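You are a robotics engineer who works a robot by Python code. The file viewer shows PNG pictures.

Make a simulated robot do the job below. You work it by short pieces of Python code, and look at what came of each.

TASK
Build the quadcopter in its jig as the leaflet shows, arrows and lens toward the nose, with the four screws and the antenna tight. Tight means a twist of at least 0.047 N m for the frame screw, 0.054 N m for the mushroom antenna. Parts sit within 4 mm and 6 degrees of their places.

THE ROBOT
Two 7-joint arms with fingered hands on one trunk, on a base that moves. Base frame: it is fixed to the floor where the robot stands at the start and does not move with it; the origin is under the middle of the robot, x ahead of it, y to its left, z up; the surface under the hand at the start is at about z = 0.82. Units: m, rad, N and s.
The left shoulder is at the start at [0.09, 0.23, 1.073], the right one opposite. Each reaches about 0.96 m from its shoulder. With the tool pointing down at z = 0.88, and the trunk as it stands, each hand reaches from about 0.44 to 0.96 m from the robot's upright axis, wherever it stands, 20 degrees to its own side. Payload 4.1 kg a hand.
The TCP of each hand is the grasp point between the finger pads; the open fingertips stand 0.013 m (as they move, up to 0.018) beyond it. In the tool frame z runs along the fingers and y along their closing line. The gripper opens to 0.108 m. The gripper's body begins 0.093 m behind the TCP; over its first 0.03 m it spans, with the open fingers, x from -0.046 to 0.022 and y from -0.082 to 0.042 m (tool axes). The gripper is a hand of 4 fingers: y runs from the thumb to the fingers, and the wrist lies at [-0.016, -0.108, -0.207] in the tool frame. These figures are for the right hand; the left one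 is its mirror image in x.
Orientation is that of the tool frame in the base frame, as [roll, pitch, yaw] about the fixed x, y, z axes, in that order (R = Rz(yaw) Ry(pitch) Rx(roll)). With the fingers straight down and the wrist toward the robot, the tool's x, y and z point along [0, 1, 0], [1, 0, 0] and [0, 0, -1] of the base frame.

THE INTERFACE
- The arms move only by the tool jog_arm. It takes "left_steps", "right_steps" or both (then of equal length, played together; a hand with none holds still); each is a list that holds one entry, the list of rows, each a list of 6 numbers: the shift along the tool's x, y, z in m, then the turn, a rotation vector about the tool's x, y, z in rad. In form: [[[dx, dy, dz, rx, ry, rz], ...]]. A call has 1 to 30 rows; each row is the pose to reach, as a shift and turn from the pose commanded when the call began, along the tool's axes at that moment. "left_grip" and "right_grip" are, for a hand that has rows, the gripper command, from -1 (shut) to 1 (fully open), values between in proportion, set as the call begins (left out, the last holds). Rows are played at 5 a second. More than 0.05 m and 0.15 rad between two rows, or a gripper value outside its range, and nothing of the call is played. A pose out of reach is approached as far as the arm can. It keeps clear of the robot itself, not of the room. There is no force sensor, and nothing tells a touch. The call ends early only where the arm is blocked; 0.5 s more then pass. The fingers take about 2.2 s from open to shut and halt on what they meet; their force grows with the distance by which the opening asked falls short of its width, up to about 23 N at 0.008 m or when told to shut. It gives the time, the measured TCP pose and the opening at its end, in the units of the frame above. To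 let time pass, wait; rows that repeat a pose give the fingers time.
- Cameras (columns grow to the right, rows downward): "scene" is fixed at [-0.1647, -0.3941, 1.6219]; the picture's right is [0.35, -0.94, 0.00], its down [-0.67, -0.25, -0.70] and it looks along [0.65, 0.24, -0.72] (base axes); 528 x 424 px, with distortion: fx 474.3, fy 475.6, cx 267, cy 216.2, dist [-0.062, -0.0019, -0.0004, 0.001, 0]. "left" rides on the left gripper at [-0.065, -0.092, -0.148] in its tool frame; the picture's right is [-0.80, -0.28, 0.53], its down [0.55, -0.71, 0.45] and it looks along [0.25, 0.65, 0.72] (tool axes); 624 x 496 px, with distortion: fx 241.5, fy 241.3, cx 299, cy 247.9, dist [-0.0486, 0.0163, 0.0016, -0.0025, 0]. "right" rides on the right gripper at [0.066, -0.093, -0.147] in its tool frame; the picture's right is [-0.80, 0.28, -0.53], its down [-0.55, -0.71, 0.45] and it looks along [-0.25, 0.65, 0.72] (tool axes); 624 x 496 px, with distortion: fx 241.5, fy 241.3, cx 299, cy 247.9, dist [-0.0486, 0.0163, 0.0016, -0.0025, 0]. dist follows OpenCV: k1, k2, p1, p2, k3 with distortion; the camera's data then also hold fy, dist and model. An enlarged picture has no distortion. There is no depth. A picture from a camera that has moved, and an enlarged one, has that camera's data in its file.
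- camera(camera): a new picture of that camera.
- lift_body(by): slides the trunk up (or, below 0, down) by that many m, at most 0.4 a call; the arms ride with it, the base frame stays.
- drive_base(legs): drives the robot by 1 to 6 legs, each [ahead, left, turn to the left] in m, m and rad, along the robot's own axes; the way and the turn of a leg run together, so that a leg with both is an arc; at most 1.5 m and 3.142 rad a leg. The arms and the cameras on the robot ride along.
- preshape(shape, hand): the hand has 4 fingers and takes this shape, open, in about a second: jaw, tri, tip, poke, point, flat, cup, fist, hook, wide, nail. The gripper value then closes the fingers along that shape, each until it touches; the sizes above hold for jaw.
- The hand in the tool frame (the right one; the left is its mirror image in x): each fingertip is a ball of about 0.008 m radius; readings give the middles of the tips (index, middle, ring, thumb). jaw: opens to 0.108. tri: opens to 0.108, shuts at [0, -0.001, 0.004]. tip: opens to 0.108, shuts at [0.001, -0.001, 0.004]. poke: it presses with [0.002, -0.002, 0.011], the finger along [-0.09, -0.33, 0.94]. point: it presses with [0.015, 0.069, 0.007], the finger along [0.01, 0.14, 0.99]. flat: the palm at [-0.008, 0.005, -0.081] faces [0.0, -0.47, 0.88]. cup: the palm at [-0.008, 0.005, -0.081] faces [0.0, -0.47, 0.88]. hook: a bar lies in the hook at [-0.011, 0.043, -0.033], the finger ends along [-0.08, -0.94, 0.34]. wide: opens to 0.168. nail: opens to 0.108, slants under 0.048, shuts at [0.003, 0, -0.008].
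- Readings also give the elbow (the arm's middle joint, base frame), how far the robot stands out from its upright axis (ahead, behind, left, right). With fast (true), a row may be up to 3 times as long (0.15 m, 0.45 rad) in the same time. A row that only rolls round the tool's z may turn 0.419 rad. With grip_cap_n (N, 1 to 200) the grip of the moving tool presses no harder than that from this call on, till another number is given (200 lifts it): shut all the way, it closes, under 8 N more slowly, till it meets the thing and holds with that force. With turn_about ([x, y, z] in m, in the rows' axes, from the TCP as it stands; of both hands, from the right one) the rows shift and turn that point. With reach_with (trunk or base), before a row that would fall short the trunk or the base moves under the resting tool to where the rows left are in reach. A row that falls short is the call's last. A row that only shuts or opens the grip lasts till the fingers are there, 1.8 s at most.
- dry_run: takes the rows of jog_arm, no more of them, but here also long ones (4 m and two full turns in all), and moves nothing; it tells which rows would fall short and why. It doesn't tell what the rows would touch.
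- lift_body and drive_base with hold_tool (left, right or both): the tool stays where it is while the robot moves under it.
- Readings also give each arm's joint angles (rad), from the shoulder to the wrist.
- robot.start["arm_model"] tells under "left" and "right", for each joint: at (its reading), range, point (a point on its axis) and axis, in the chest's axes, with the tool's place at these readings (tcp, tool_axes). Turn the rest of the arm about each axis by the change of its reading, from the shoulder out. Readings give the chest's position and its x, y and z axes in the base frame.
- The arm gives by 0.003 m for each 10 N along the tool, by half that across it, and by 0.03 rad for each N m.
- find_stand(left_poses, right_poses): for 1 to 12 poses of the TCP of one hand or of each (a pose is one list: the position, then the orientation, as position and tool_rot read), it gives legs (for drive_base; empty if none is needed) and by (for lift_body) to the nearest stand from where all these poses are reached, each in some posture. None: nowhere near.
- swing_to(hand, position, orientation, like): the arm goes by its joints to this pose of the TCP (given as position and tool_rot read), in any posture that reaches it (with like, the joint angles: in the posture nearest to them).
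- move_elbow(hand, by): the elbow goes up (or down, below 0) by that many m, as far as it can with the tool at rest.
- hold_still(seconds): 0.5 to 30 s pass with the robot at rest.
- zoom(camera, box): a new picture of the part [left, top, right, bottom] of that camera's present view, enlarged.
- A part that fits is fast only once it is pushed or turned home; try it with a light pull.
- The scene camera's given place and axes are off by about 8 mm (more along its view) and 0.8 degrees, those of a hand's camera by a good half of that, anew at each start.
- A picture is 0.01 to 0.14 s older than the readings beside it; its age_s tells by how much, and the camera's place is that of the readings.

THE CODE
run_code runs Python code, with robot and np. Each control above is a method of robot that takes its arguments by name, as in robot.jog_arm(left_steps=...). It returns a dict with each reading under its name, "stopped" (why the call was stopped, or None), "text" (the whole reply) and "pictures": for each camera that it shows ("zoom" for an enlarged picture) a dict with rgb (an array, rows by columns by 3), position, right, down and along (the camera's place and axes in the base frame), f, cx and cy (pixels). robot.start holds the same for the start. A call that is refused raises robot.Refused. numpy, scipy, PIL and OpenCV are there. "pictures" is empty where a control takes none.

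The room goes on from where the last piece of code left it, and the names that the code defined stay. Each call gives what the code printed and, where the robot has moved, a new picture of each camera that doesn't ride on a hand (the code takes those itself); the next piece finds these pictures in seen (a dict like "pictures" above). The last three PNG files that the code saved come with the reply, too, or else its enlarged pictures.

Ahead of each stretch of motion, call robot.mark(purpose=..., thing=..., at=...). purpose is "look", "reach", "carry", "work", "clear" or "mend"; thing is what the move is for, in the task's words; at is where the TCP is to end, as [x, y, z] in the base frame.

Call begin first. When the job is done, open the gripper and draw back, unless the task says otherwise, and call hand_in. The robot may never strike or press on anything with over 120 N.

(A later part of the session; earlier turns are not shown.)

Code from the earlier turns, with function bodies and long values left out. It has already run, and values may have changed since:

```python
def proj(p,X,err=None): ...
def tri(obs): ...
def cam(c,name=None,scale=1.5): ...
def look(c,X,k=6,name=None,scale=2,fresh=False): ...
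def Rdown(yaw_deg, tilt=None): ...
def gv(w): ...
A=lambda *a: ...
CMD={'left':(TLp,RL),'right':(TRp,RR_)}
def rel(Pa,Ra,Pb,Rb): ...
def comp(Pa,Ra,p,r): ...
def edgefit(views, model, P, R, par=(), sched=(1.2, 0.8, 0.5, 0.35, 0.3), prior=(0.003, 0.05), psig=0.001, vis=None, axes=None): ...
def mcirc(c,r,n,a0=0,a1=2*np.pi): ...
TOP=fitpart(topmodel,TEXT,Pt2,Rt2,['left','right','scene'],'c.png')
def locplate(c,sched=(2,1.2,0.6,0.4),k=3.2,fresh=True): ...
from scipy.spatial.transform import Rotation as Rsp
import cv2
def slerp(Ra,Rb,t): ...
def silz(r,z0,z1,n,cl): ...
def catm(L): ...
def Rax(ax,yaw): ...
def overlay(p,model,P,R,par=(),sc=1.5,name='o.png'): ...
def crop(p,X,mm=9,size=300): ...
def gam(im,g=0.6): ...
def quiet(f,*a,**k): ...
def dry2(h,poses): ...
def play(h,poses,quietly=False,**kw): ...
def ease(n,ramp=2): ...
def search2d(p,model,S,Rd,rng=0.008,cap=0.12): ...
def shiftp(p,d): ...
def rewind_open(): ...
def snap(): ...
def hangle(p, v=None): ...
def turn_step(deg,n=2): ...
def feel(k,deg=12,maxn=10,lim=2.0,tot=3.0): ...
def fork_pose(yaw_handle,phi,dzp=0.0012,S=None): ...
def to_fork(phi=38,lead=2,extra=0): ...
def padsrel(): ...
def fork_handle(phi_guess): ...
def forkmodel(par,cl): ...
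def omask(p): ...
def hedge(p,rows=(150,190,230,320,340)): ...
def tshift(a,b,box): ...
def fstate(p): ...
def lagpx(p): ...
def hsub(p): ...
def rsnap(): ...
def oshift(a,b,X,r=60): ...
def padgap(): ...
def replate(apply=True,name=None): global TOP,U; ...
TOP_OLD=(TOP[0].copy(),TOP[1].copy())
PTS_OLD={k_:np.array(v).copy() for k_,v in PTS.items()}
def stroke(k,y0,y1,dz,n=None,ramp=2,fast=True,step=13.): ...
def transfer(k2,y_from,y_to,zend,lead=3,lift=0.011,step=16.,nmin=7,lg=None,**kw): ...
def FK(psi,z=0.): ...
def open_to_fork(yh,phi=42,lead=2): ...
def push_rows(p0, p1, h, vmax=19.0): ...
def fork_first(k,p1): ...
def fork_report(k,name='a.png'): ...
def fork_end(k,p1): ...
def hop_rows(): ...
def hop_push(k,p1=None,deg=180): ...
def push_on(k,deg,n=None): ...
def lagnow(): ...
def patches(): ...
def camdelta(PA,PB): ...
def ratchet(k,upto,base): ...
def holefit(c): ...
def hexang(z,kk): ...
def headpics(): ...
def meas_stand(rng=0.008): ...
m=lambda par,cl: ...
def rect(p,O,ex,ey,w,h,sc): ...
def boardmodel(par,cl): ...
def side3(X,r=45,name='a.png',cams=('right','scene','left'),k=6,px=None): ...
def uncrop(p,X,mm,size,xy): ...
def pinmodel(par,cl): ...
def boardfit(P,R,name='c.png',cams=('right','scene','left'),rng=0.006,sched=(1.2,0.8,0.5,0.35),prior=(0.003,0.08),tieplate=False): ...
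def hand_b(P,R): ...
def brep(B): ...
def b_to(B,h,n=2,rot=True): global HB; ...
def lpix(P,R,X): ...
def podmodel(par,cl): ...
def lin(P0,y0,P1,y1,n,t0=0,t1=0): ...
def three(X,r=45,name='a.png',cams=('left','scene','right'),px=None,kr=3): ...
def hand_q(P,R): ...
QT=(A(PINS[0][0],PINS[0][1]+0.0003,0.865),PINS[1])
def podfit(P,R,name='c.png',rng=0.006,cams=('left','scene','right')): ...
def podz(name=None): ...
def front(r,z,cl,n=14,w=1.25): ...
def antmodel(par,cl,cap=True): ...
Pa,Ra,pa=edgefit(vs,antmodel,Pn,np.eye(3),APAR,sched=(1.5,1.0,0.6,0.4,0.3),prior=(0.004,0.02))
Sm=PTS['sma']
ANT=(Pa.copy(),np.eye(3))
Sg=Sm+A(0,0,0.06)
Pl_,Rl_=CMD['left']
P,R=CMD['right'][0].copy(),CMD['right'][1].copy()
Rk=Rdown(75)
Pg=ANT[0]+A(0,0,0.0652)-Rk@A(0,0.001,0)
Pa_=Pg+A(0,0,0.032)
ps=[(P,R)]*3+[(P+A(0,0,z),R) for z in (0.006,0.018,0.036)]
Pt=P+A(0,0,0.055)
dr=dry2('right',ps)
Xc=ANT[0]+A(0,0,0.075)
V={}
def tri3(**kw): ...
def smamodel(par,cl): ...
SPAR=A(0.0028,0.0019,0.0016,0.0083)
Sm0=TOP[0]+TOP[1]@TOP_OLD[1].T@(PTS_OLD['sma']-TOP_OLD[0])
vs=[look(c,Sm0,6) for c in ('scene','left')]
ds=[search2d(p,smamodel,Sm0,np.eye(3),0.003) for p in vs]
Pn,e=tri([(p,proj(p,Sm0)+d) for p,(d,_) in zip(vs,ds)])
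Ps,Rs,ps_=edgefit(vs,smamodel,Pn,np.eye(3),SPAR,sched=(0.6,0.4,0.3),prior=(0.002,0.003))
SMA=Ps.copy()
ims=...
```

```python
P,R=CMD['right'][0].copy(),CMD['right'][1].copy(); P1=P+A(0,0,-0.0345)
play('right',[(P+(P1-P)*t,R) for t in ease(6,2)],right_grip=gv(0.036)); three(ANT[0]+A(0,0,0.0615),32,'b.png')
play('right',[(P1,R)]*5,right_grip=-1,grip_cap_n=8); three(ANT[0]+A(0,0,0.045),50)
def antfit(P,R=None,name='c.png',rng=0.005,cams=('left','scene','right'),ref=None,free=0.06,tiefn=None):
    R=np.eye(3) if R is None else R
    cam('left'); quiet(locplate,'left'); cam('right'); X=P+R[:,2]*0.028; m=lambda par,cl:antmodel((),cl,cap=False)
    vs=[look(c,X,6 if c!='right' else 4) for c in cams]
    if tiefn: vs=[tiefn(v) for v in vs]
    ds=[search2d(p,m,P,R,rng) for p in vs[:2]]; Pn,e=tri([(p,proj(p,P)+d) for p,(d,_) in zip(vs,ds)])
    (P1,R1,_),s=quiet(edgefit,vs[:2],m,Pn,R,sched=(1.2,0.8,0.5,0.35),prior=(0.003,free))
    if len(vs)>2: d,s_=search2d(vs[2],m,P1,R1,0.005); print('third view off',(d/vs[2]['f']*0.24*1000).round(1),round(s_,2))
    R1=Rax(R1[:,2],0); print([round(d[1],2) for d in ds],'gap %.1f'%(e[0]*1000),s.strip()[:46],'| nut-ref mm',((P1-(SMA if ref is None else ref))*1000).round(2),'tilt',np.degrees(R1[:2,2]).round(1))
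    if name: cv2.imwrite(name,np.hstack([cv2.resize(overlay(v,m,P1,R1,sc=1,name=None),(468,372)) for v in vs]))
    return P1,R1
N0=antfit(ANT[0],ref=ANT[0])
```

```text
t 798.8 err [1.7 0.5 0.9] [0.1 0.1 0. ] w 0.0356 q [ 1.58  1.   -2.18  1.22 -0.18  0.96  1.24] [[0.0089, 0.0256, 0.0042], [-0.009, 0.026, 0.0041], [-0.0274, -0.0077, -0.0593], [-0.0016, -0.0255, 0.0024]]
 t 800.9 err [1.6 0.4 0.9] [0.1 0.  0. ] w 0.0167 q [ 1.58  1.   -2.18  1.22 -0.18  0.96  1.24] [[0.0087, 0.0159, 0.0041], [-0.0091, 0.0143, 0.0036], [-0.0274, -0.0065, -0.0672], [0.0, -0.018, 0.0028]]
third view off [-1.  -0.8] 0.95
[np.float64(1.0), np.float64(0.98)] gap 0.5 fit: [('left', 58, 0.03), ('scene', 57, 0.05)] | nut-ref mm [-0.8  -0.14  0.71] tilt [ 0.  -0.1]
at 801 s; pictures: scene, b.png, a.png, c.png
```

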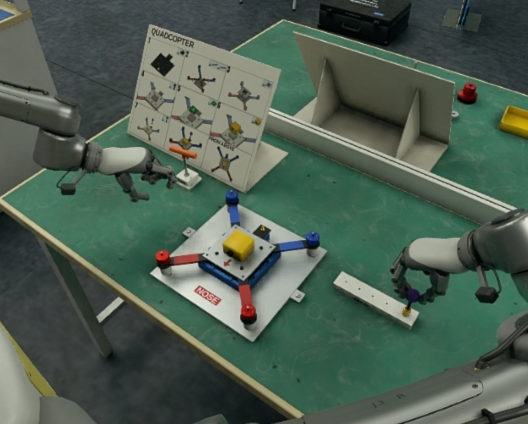

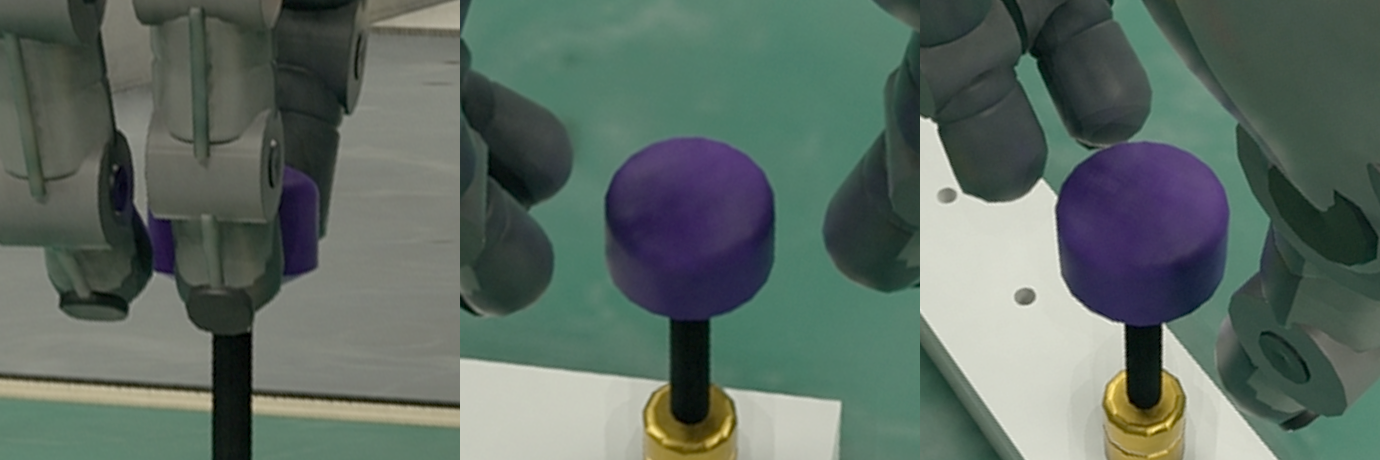

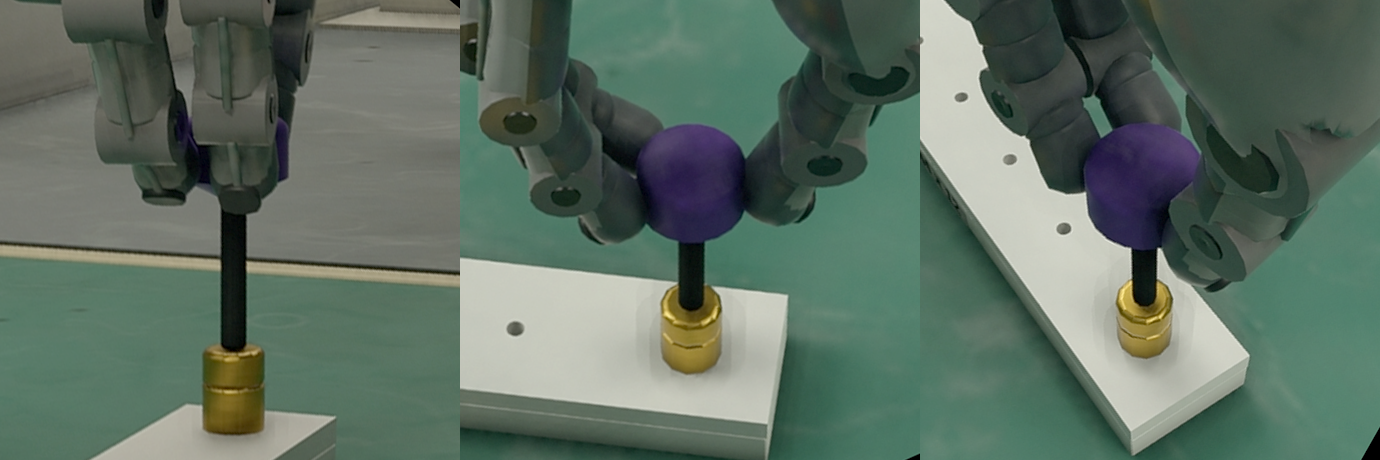

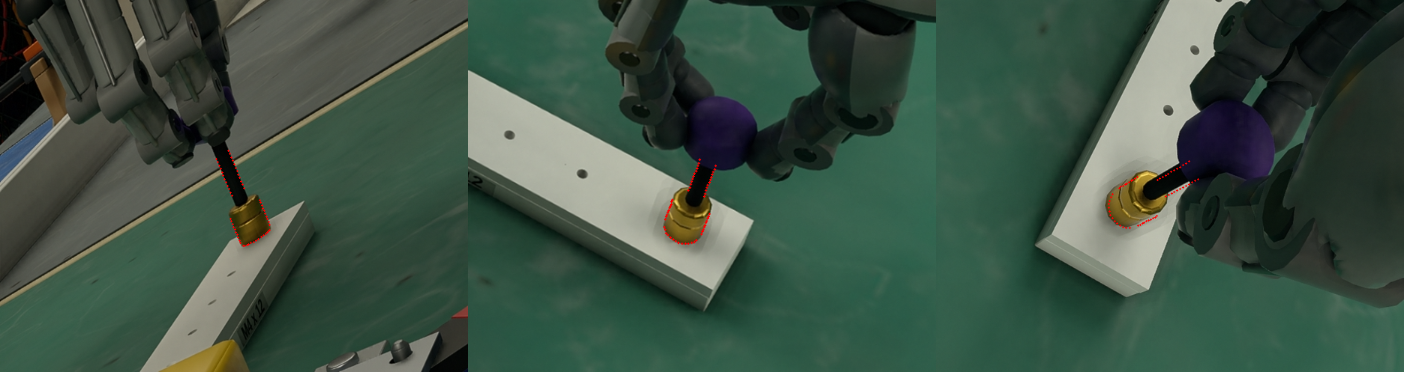

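```python
HA=rel(*CMD['right'],ANT[0],np.eye(3))
def hand_a(P,yaw,ax=(0,0,1)):
    # antenna's nut at P, its axis along ax, hand at this yaw
    Rh=Rdown(yaw); a=Rh@HA[1][:,2]; ax=np.array(ax,float)/np.linalg.norm(ax); v=np.cross(a,ax); Rh=Rsp.from_rotvec(v).as_matrix()@Rh
    return P-Rh@HA[0],Rh
robot.mark(purpose='carry',thing='mushroom antenna onto its connector',at=hand_a(SMA,95)[0].tolist())
play('right',[hand_a(ANT[0]+A(0,0,z),75) for z in (0.004,0.011,0.019,0.026)])
N1=antfit(ANT[0]+A(0,0,0.025),ref=ANT[0]); three(ANT[0]+A(0,0,0.03),50)
```

```text
t 802.2 err [ 0.9 -2.   0.6] [0.1 0.  0. ] w 0.0155 q [ 1.62  1.02 -2.18  1.23 -0.2   0.99  1.27] [[0.01, 0.0159, 0.004], [-0.0091, 0.0143, 0.0036], [-0.027, -0.0057, -0.0702], [0.0, -0.018, 0.0028]]
third view off [ 0.3 -0.3] 0.96
[np.float64(0.93), np.float64(0.97)] gap 0.1 fit: [('left', 58, 0.05), ('scene', 58, 0.11)] | nut-ref mm [-2.35 -1.36 26.59] tilt [ 0.5 -0.3]
at 802 s; pictures: scene, c.png, a.png
```

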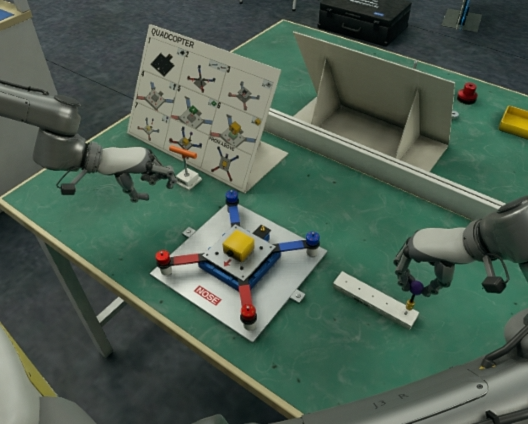

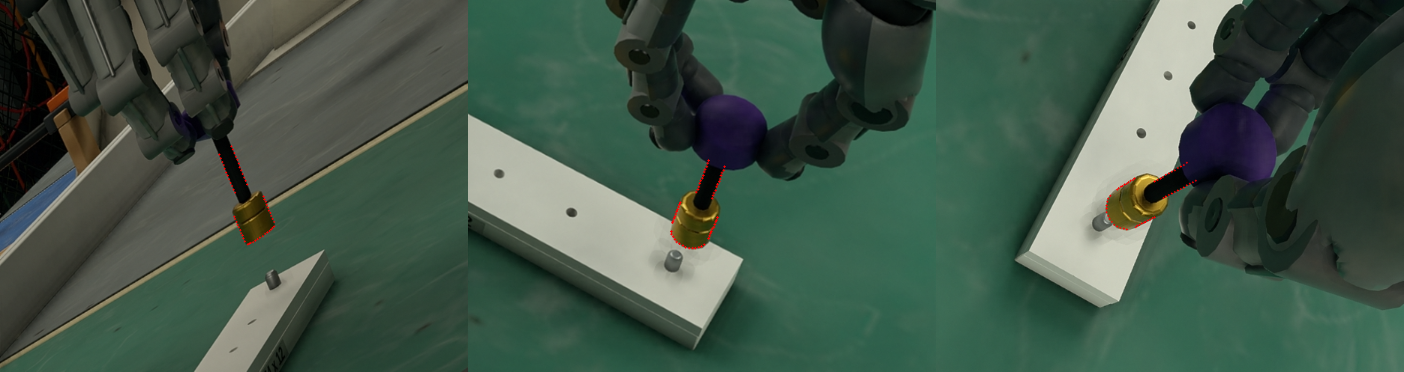

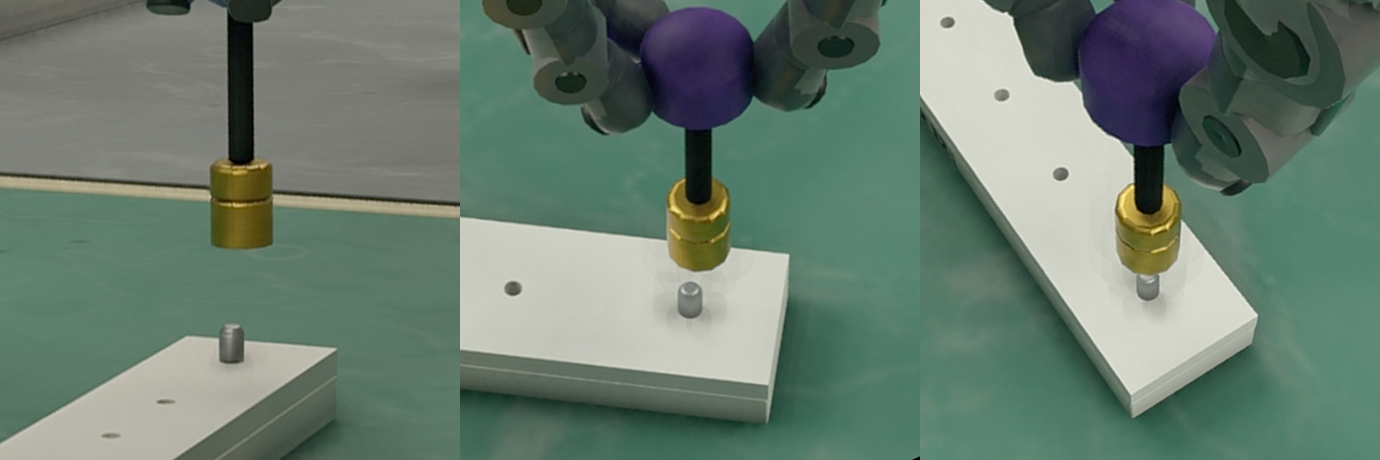

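```python
HA=rel(*CMD['right'],*N1); Qs=N1[0]; Pe=SMA+A(0,0,0.007); ps=[]; YA=95.
for t in ease(14,3):
    Q=Qs+(Pe-Qs)*min(1,t/0.96); Q[2]=Qs[2]+(0.918-Qs[2])*np.sin(min(1,t/0.45)*np.pi/2)+(Pe[2]-0.918)*np.clip((t-0.76)/0.24,0,1)**1.4
    ps.append(hand_a(Q,75+(YA-75)*t))
dr=dry2('right',ps+[hand_a(SMA-A(0,0,0.006),y) for y in np.linspace(YA,-125,15)]); print(dr)
if 'every row' in dr:
    play('right',ps); three(SMA+A(0,0,0.025),45)
```

```text
every row is in reach
 t 806.3 err [-0.3  0.5 -0.1] [-0.  -0.2  0.4] w 0.0169 q [ 1.74  0.41 -2.09  1.04 -0.14  0.96  1.42] [[0.01, 0.0159, 0.004], [-0.0096, 0.0146, 0.0042], [-0.027, -0.0057, -0.0702], [0.0003, -0.0171, 0.0029]]
at 806 s; pictures: scene, a.png
```

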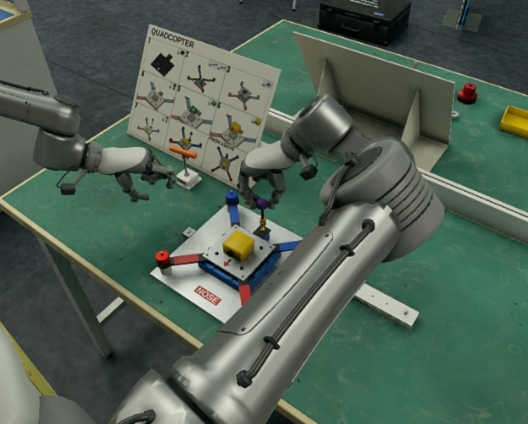

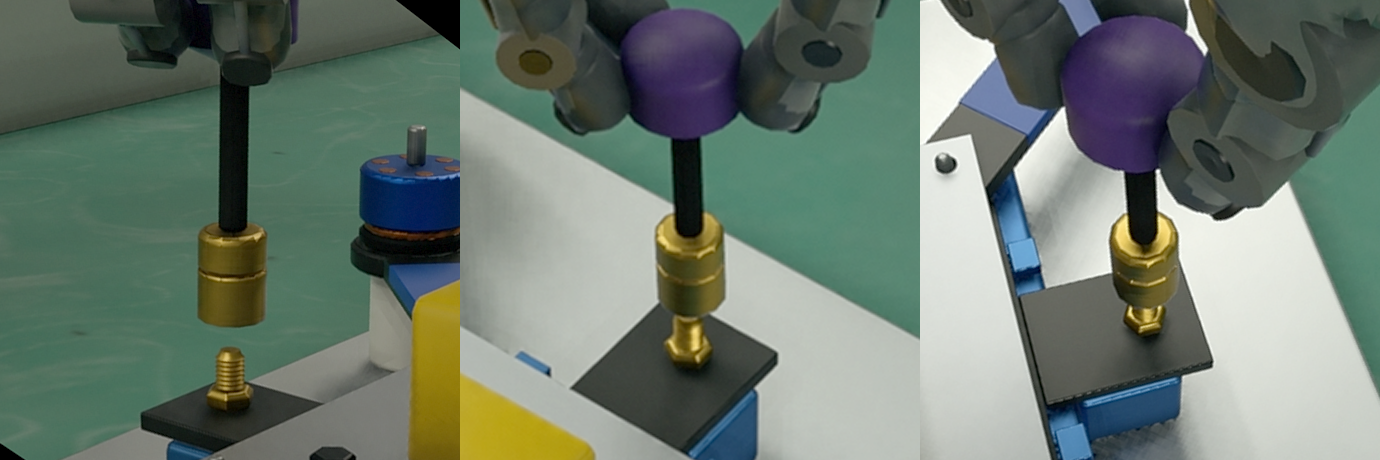

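```python
SPAR=A(0.00277,0.002,0.0016,0.0083)
def tie_sma(v):
    if v['cam']!='left': return v
    d,s=search2d(v,smamodel,SMA,np.eye(3),0.002); print('stud',d,round(s,2)); return shiftp(v,d) if s>0.85 else v
N2=antfit(*comp(*CMD['right'],*HA),tiefn=tie_sma)
```

```text
stud [-1. -1.] 0.99
third view off [-1.3 -0.8] 0.93
[np.float64(1.0), np.float64(0.97)] gap 0.4 fit: [('left', 58, 0.04), ('scene', 58, 0.06)] | nut-ref mm [ 0.02 -0.48  6.64] tilt [-1.5  1.1]
at 806 s; pictures: c.png
```

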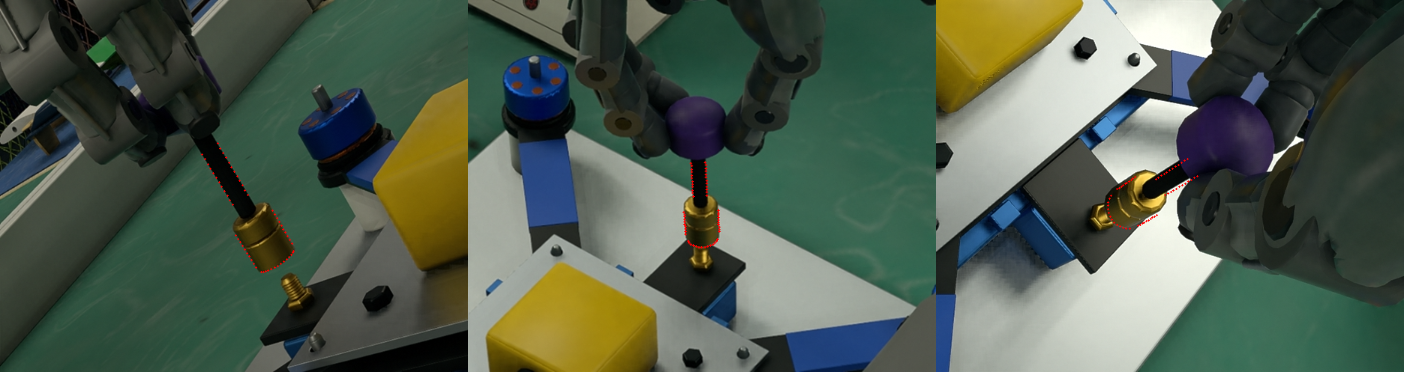

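```python
HA=rel(*CMD['right'],*N2)
ps=[hand_a(A(*(N2[0]+(SMA-N2[0])*u)[:2],SMA[2]+z),YA,N2[1][:,2]*(1-u)+A(0,0,1)*u) for u,z in ((0.6,0.005),(1,0.003),(1,0.001),(1,-0.001),(1,-0.003),(1,-0.0045))]
play('right',ps); N3=antfit(*comp(*CMD['right'],*HA),tiefn=None); three(SMA+A(0,0,0.002),20)
```

```text
t 808.0 err [0.9 0.1 1. ] [ 0.1 -0.3 -0.1] w 0.0156 q [ 1.71  0.39 -2.1   0.99 -0.13  1.01  1.4 ] [[0.0094, 0.015, 0.004], [-0.0096, 0.0146, 0.0042], [-0.027, -0.0057, -0.0702], [0.0003, -0.0171, 0.0029]]
third view off [-1.  2.] 0.9
[np.float64(0.99), np.float64(0.98)] gap 0.1 fit: [('left', 58, 0.03), ('scene', 58, 0.07)] | nut-ref mm [ 0.22  0.12 -3.83] tilt [ 0.7 -0.6]
at 808 s; pictures: scene, c.png, a.png
```

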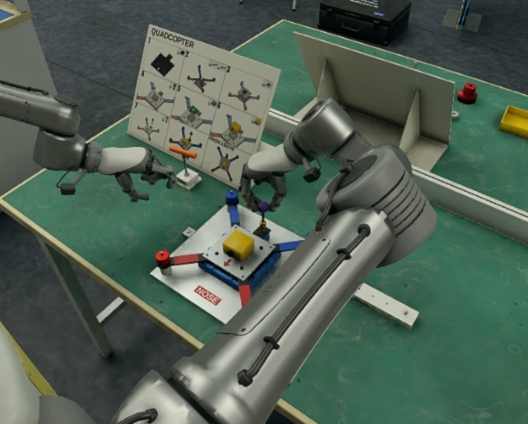

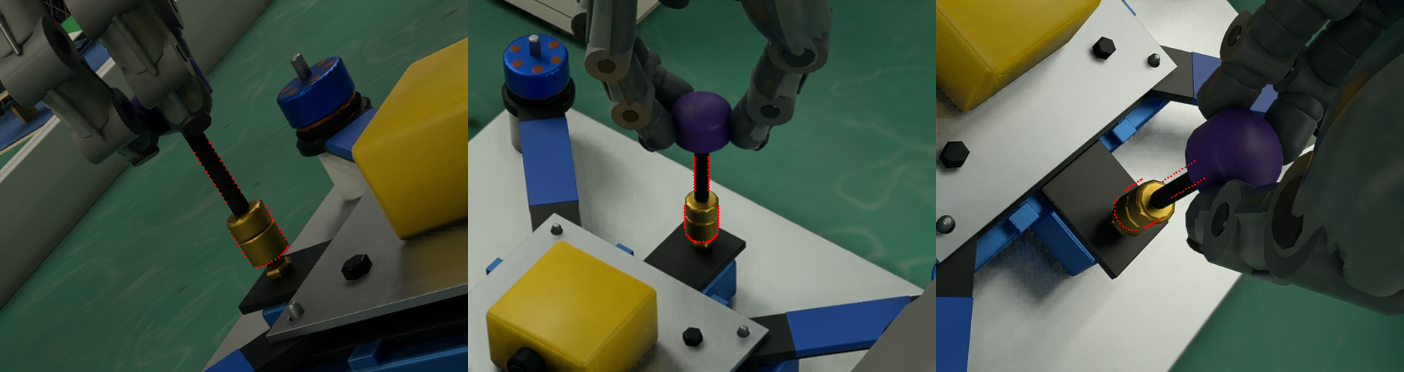

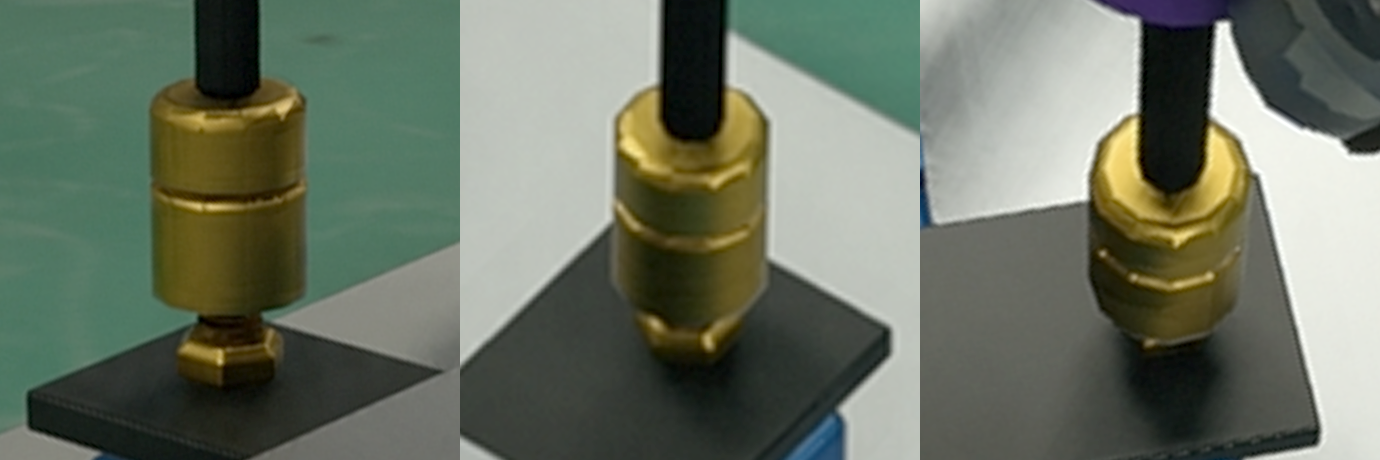

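```python
HA=rel(*CMD['right'],*N3); z0=N3[0][2]; ps=[]; ATURN=0
robot.mark(purpose='work',thing='mushroom antenna: screw it on',at=hand_a(SMA-A(0,0,0.0083),-115)[0].tolist())
ps=[hand_a(A(SMA[0],SMA[1],z0-0.001),YA)]
for t in ease(20,3): ps.append(hand_a(A(SMA[0],SMA[1],z0-0.0018-0.0006*t),YA-210*t))
play('right',ps,fast=True); ATURN+=210
three(SMA+A(0,0,0.03),50)
```

```text
t 812.7 err [0.8 0.2 0.2] [0.  0.1 0.5] w 0.0159 q [ 1.86 -0.02 -1.91  1.    1.98 -1.72  2.89] [[0.0097, 0.0151, 0.0037], [-0.0093, 0.0127, 0.0032], [-0.027, -0.0057, -0.0702], [-0.0013, -0.0182, 0.0033]]
at 813 s; pictures: scene, a.png
```

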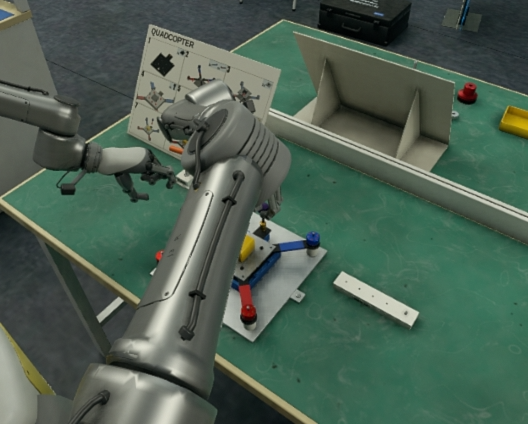

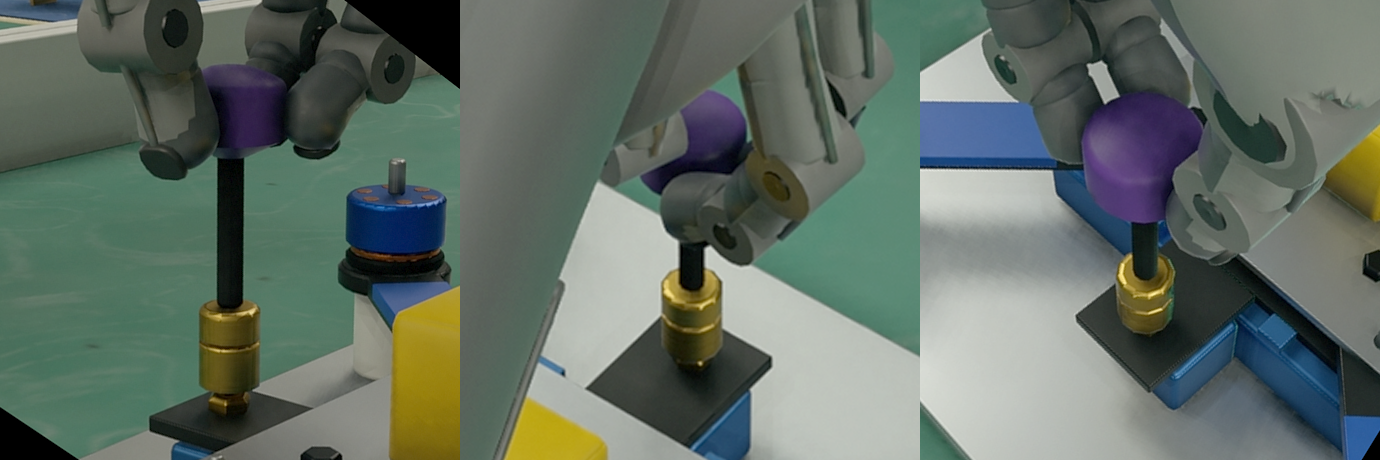

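```python
def nutpic():
    cam('left'); quiet(locplate,'left'); p=look('left',SMA+A(0,0,0.004),6); return crop(p,SMA+A(0,0,0.002),20,600)
def vshift(a,b,box,m=70):
    x0,y0,x1,y1=box; ga,gb=[cv2.GaussianBlur(np.log(i.astype(np.float32)+12),(0,0),1.5) for i in (a,b)]
    r=cv2.matchTemplate(gb[max(0,y0-m):y1+m,max(0,x0-20):x1+20],ga[y0:y1,x0:x1],cv2.TM_SQDIFF); y,x=np.unravel_index(r.argmin(),r.shape)
    dy=0.5*(r[y-1,x]-r[y+1,x])/(r[y-1,x]-2*r[y,x]+r[y+1,x]) if 0<y<r.shape[0]-1 else 0
    return x-min(20,x0),y+dy-min(m,y0)
NP=[nutpic()]; cv2.imwrite('a.png',gam(NP[0],0.7)); N4=antfit(SMA-A(0,0,0.005),name='c.png',cams=('left','scene'))
```

```text
[np.float64(0.99), np.float64(0.77)] gap 0.6 fit: [('left', 57, 0.08), ('scene', 50, 0.18)] | nut-ref mm [ 0.38 -0.54 -5.72] tilt [-0.6  0.4]
at 813 s; pictures: a.png, c.png
```

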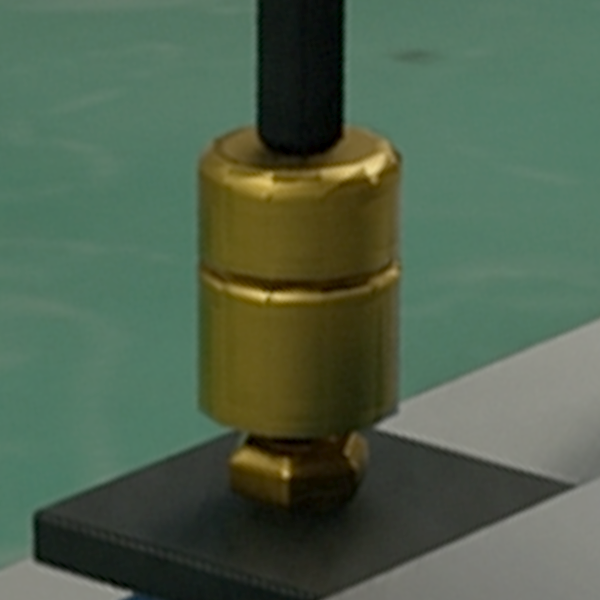

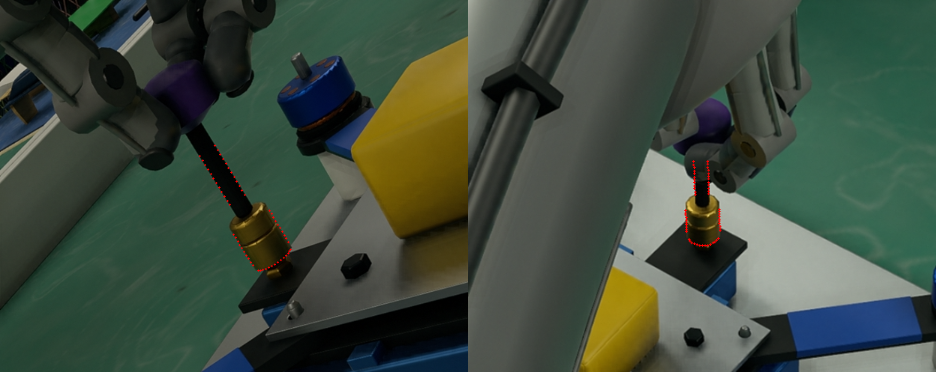

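```python
AZ=N4[0][2]; AY=YA-210
def AP(yaw,z=None):
    Rh=Rdown(yaw); return A(SMA[0],SMA[1],(AZ if z is None else z)+0.0628)+A(-0.0004,0.0002,0)-Rh@A(0,0.0005,0),Rh
print(AP(AY)[0]-CMD['right'][0],np.degrees(Rsp.from_matrix(AP(AY)[1].T@CMD['right'][1]).as_rotvec()))
def a_rewind(y1=95.,lead=2):
    global AY
    P0,R0=CMD['right'][0].copy(),CMD['right'][1].copy(); Pn,Rn=AP(AY); ps=[(P0,R0)]*lead
    for t in ease(int(np.ceil((y1-AY)/21.))+2,2):
        Pq,Rq=AP(AY+(y1-AY)*t); w=max(0,1-3*t); ps.append((Pq+(P0-Pn)*w,Rq@slerp(np.eye(3),Rn.T@R0,w)))
    play('right',ps,fast=True,right_grip=gv(0.037),grip_cap_n=200); AY=y1
def nutz():
    im=nutpic(); NP.append(im); b=vshift(NP[0],im,(20,495,130,575),m=25); a=vshift(NP[0],im,(215,130,385,320)); d=(a[1]-b[1])/15/np.cos(np.radians(18.5))
    print('turned %d: nut down since first stroke %.2f mm, sideways %.2f'%(ATURN,d,(a[0]-b[0])/15)); return d
a_rewind(); nutz(); N5=antfit(SMA-A(0,0,0.006),name='c.png'); three(SMA+A(0,0,0.03),50)
```

```text
[0.002  0.0006 0.0015] [-0.3971  0.2434  0.    ]
 t 817.0 err [ 0.  -0.5  1.2] [ 0.2 -0.1  0.2] w 0.0371 q [ 1.84  0.35 -2.37  1.1   0.21  0.94  1.21] [[0.0092, 0.0258, 0.003], [-0.0091, 0.0266, 0.0036], [-0.0272, -0.0079, -0.0602], [-0.0025, -0.0275, 0.0023]]
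turned 210: nut down since first stroke 0.02 mm, sideways 0.07
third view off [-0.8 -0.3] 0.91
[np.float64(0.99), np.float64(0.94)] gap 0.4 fit: [('left', 58, 0.07), ('scene', 58, 0.08)] | nut-ref mm [ 0.28 -0.41 -5.64] tilt [-0.4 -0.1]
at 817 s; pictures: scene, c.png, a.png
```

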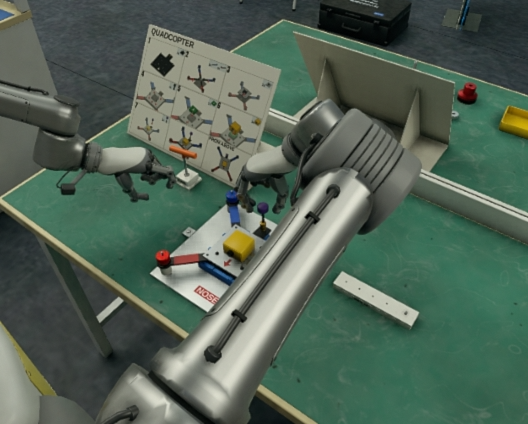

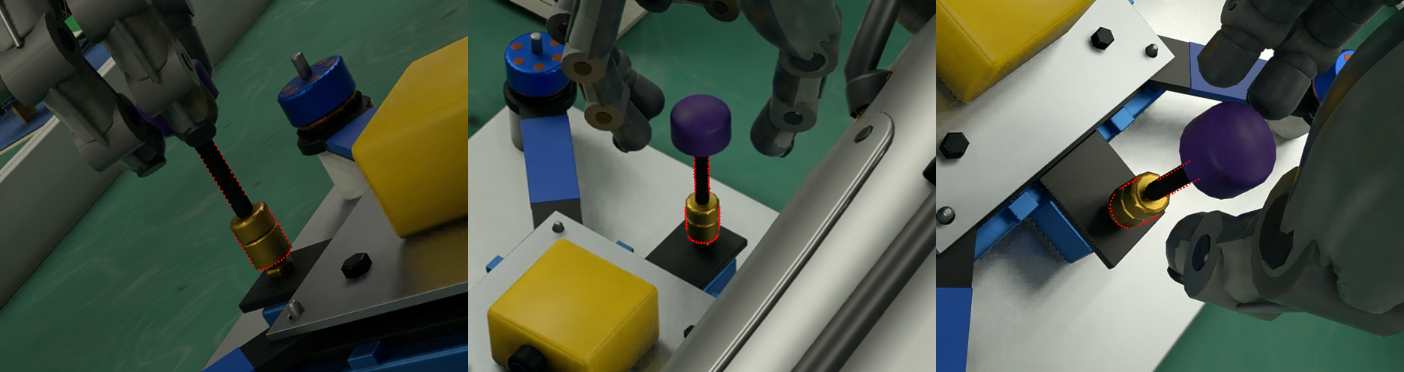

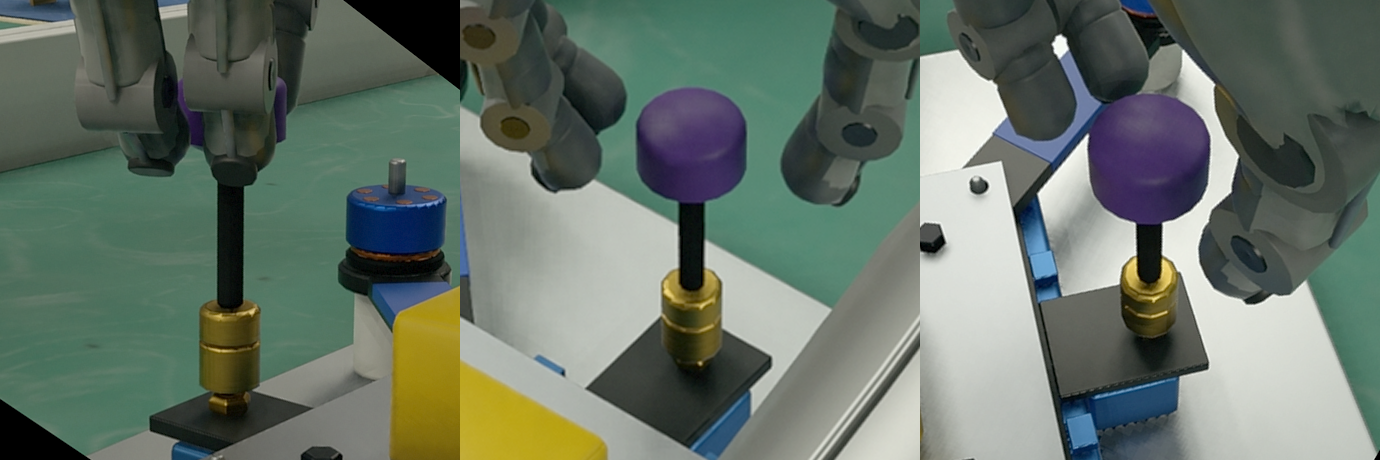

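```python
def a_stroke(y1=-115.,cap=12,lead=3,step=15.,dz=-0.0007):
    global AY,ATURN
    ps=[AP(AY)]*lead+[AP(AY+(y1-AY)*t,AZ+dz*t) for t in ease(int(np.ceil((AY-y1)/step))+2,2)]
    play('right',ps,fast=True,right_grip=-1,grip_cap_n=cap); ATURN+=AY-y1; AY=y1
AZ0=SMA[2]-0.0057; AZ=AZ0
a_stroke(); d=nutz(); AZ=AZ0-d/1000; three(SMA+A(0,0,0.03),50); cv2.imwrite('b.png',gam(np.hstack(NP[-2:]),0.7))
```

```text
t 822.3 err [-0.1 -0.1 -0.2] [-0.3  0.2  0.1] w 0.0171 q [ 1.85 -0.02 -1.89  0.98  1.96 -1.74  2.88] [[0.0092, 0.0134, 0.004], [-0.0103, 0.0154, 0.005], [-0.0277, -0.0041, -0.0715], [0.0001, -0.0173, 0.0027]]
turned 420: nut down since first stroke 0.45 mm, sideways 0.13
at 822 s; pictures: scene, a.png, b.png
```

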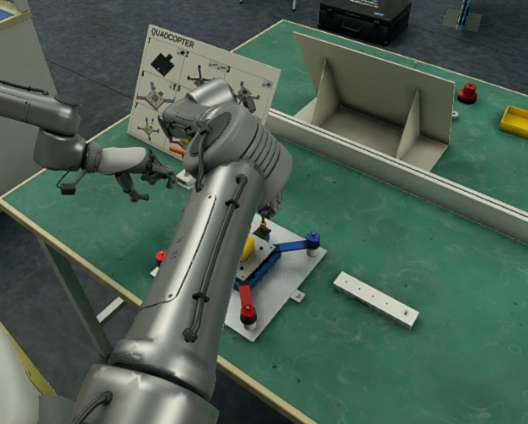

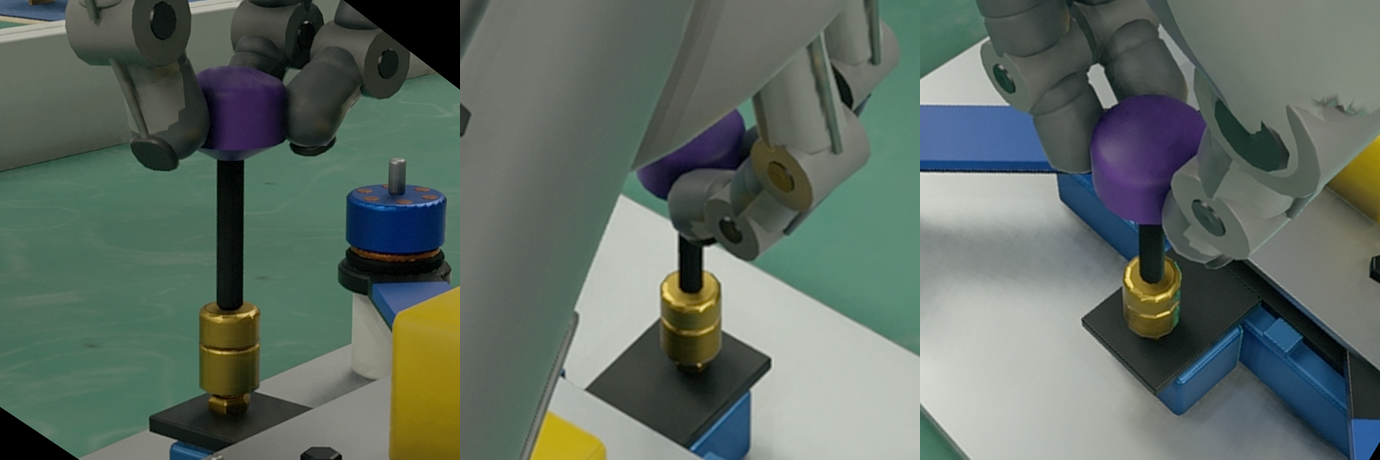

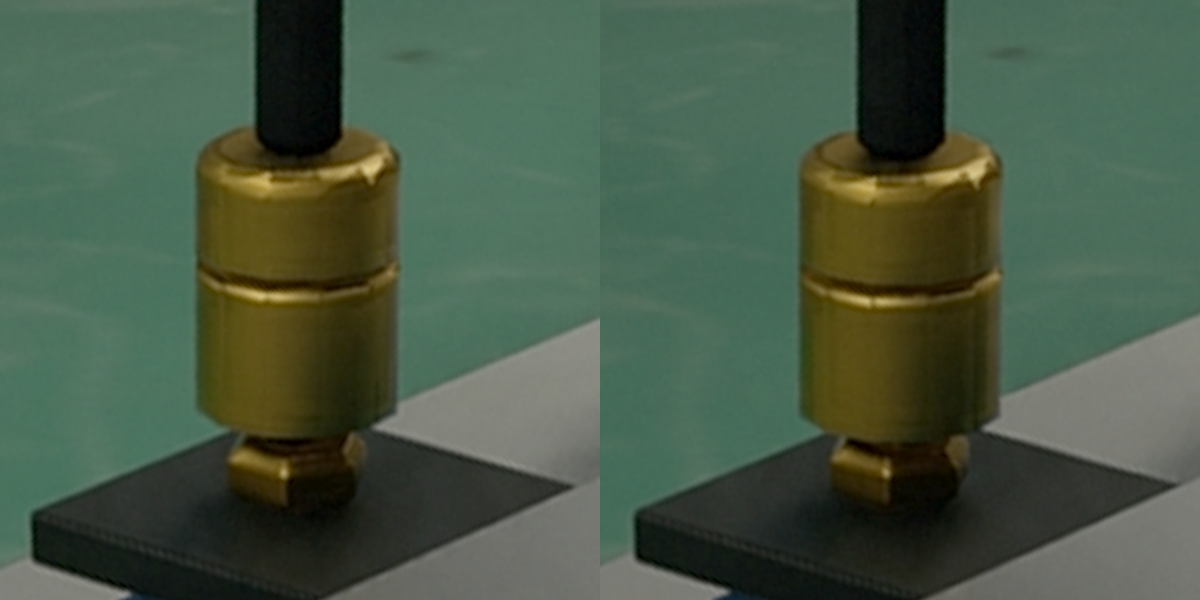

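```python
def AP(yaw,z=None):
    Rh=Rdown(yaw); w=np.clip((95-yaw)/210,0,1)
    return A(SMA[0],SMA[1],(AZ if z is None else z)+0.0622)+A(-0.0002-0.0012*w,0.0001-0.0003*w,0)-Rh@A(0,0.0005,0),Rh
DS=[0,d]
for i in range(4):
    a_rewind(); a_stroke(dz=-0.0005); d=nutz(); DS.append(d); AZ=AZ0-d/1000
    if DS[-1]-DS[-2]<0.25: break
three(SMA+A(0,0,0.03),50); cv2.imwrite('b.png',gam(np.hstack([cv2.resize(i_,(340,340)) for i_ in NP[-4:]]),0.7))
```

```text
t 826.7 err [-0.9 -0.4  0.6] [-0.1 -0.1  0. ] w 0.0376 q [ 1.84  0.35 -2.36  1.1   0.21  0.94  1.21] [[0.0097, 0.0253, 0.004], [-0.0104, 0.0258, 0.0037], [-0.027, -0.0071, -0.0602], [-0.0019, -0.0279, 0.0029]]
 t 831.8 err [ 1.7 -0.1 -0.3] [-0.1  0.1  0.4] w 0.016 q [ 1.86 -0.02 -1.9   1.    1.97 -1.73  2.88] [[0.0098, 0.0134, 0.0034], [-0.0087, 0.0146, 0.0026], [-0.0275, -0.0042, -0.0714], [-0.0004, -0.0173, 0.0033]]
turned 630: nut down since first stroke 0.89 mm, sideways 0.07
 t 836.8 err [1.8 0.  0.5] [0.3 0.1 0. ] w 0.0373 q [ 1.83  0.34 -2.36  1.09  0.21  0.94  1.21] [[0.0091, 0.0262, 0.0044], [-0.0092, 0.0261, 0.0033], [-0.0269, -0.0076, -0.0595], [-0.0027, -0.027, 0.0028]]
 t 842.1 err [-1.2  1.6 -1.4] [-0.1 -0.2  0. ] w 0.015 q [ 1.84 -0.03 -1.89  0.98  1.96 -1.73  2.88] [[0.0087, 0.0129, 0.0046], [-0.0098, 0.012, 0.0037], [-0.027, -0.0043, -0.0711], [-0.0011, -0.0177, 0.0029]]
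turned 840: nut down since first stroke 1.21 mm, sideways 0.00
 t 846.4 err [ 0.4 -0.2  1. ] [ 0.1 -0.2 -0.3] w 0.0374 q [ 1.85  0.34 -2.38  1.1   0.24  0.94  1.18] [[0.0096, 0.0256, 0.0046], [-0.0096, 0.0272, 0.0046], [-0.0274, -0.0071, -0.0596], [-0.001, -0.0267, 0.0032]]
 t 851.7 err [0.8 0.3 0.5] [ 0.  -0.2  0.2] w 0.0137 q [ 1.86 -0.02 -1.9   0.99  1.97 -1.72  2.88] [[0.0097, 0.0131, 0.0055], [-0.0107, 0.0131, 0.0043], [-0.0277, -0.0036, -0.0711], [-0.0002, -0.017, 0.0035]]
turned 1050: nut down since first stroke 1.64 mm, sideways 0.07
 t 856.1 err [ 0.4  0.4 -0.7] [ 0.3 -0.3  0.2] w 0.0358 q [ 1.85  0.34 -2.38  1.11  0.24  0.93  1.19] [[0.0087, 0.0268, 0.0045], [-0.0095, 0.0262, 0.0038], [-0.0274, -0.0079, -0.0609], [-0.002, -0.028, 0.0033]]
 t 861.0 err [0.6 0.4 1.1] [0.2 0.1 0.3] w 0.0142 q [ 1.85 -0.02 -1.91  0.99  1.97 -1.72  2.88] [[0.0103, 0.013, 0.0048], [-0.0095, 0.0133, 0.003], [-0.0268, -0.0053, -0.0705], [0.0, -0.017, 0.0031]]
turned 1260: nut down since first stroke 2.05 mm, sideways 0.07
at 861 s; pictures: scene, a.png, b.png
```

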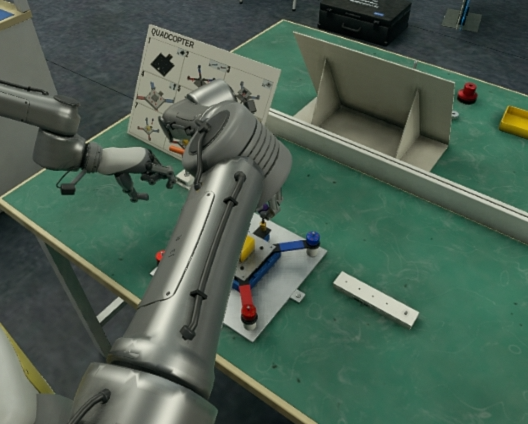

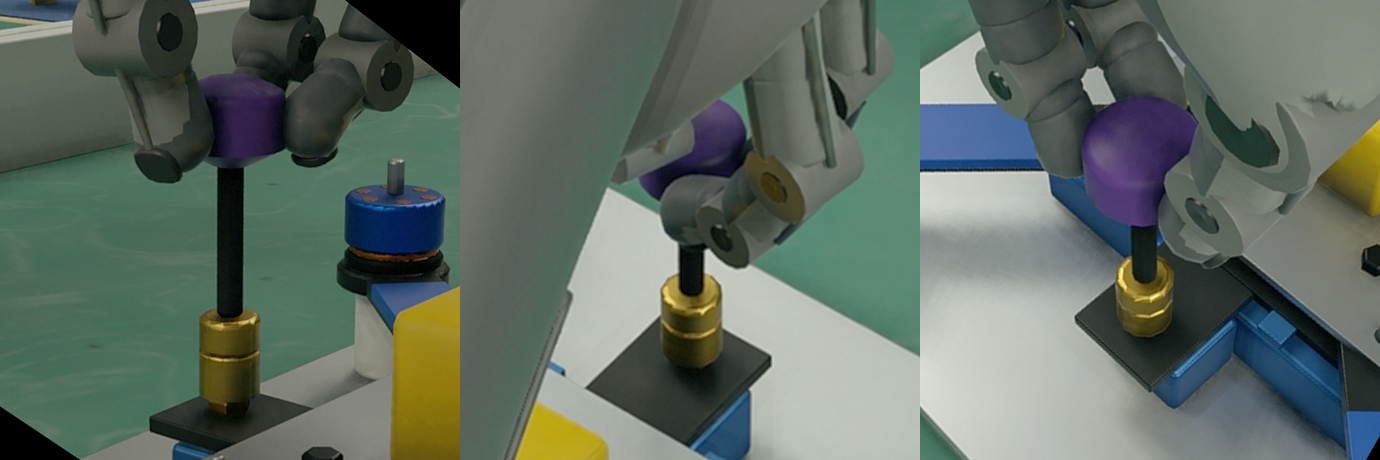

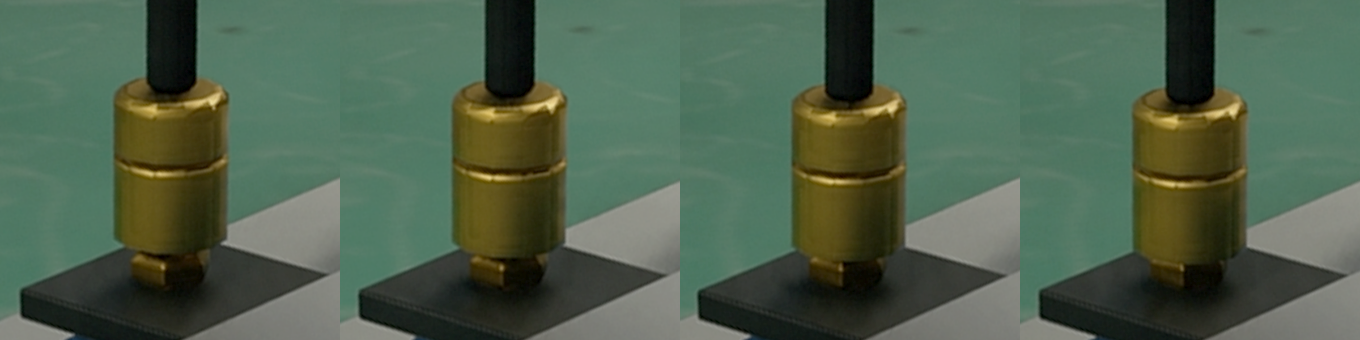

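```python
def nutR():
    cam('right'); X=A(SMA[0],SMA[1],AZ+0.011); p=look('right',X,6); return p,X
pA,X=nutR(); imA=gam(crop(pA,X,13,460),0.7)
a_rewind(); pB,X=nutR(); imB=gam(crop(pB,X,13,460),0.7)
a_stroke(dz=-0.0005); d=nutz(); DS.append(d); AZ=AZ0-d/1000
pC,X=nutR(); imC=gam(crop(pC,X,13,460),0.7); cv2.imwrite('a.png',np.hstack([imA,imB,imC])); replate(False)
```

```text
t 865.3 err [-0.7  0.4  0.9] [ 0.3 -0.4 -0.2] w 0.0362 q [ 1.83  0.35 -2.35  1.1   0.19  0.93  1.21] [[0.0099, 0.0258, 0.0048], [-0.0088, 0.0262, 0.0046], [-0.0255, -0.0072, -0.0592], [-0.0024, -0.0267, 0.0027]]
 t 870.6 err [ 1.1 -0.7  0.2] [-0.  -0.1  0.2] w 0.0146 q [ 1.85 -0.02 -1.88  0.98  1.95 -1.74  2.88] [[0.0093, 0.011, 0.0047], [-0.0092, 0.0151, 0.0037], [-0.0268, -0.0049, -0.0706], [0.0002, -0.0181, 0.0032]]
turned 1470: nut down since first stroke 2.45 mm, sideways -0.07
 fit: [('scene', 145, 0.13)] P [ 0.4062  shift [-0.18 -0.18  0.  ] turn 0.05
at 871 s; pictures: scene, a.png
```

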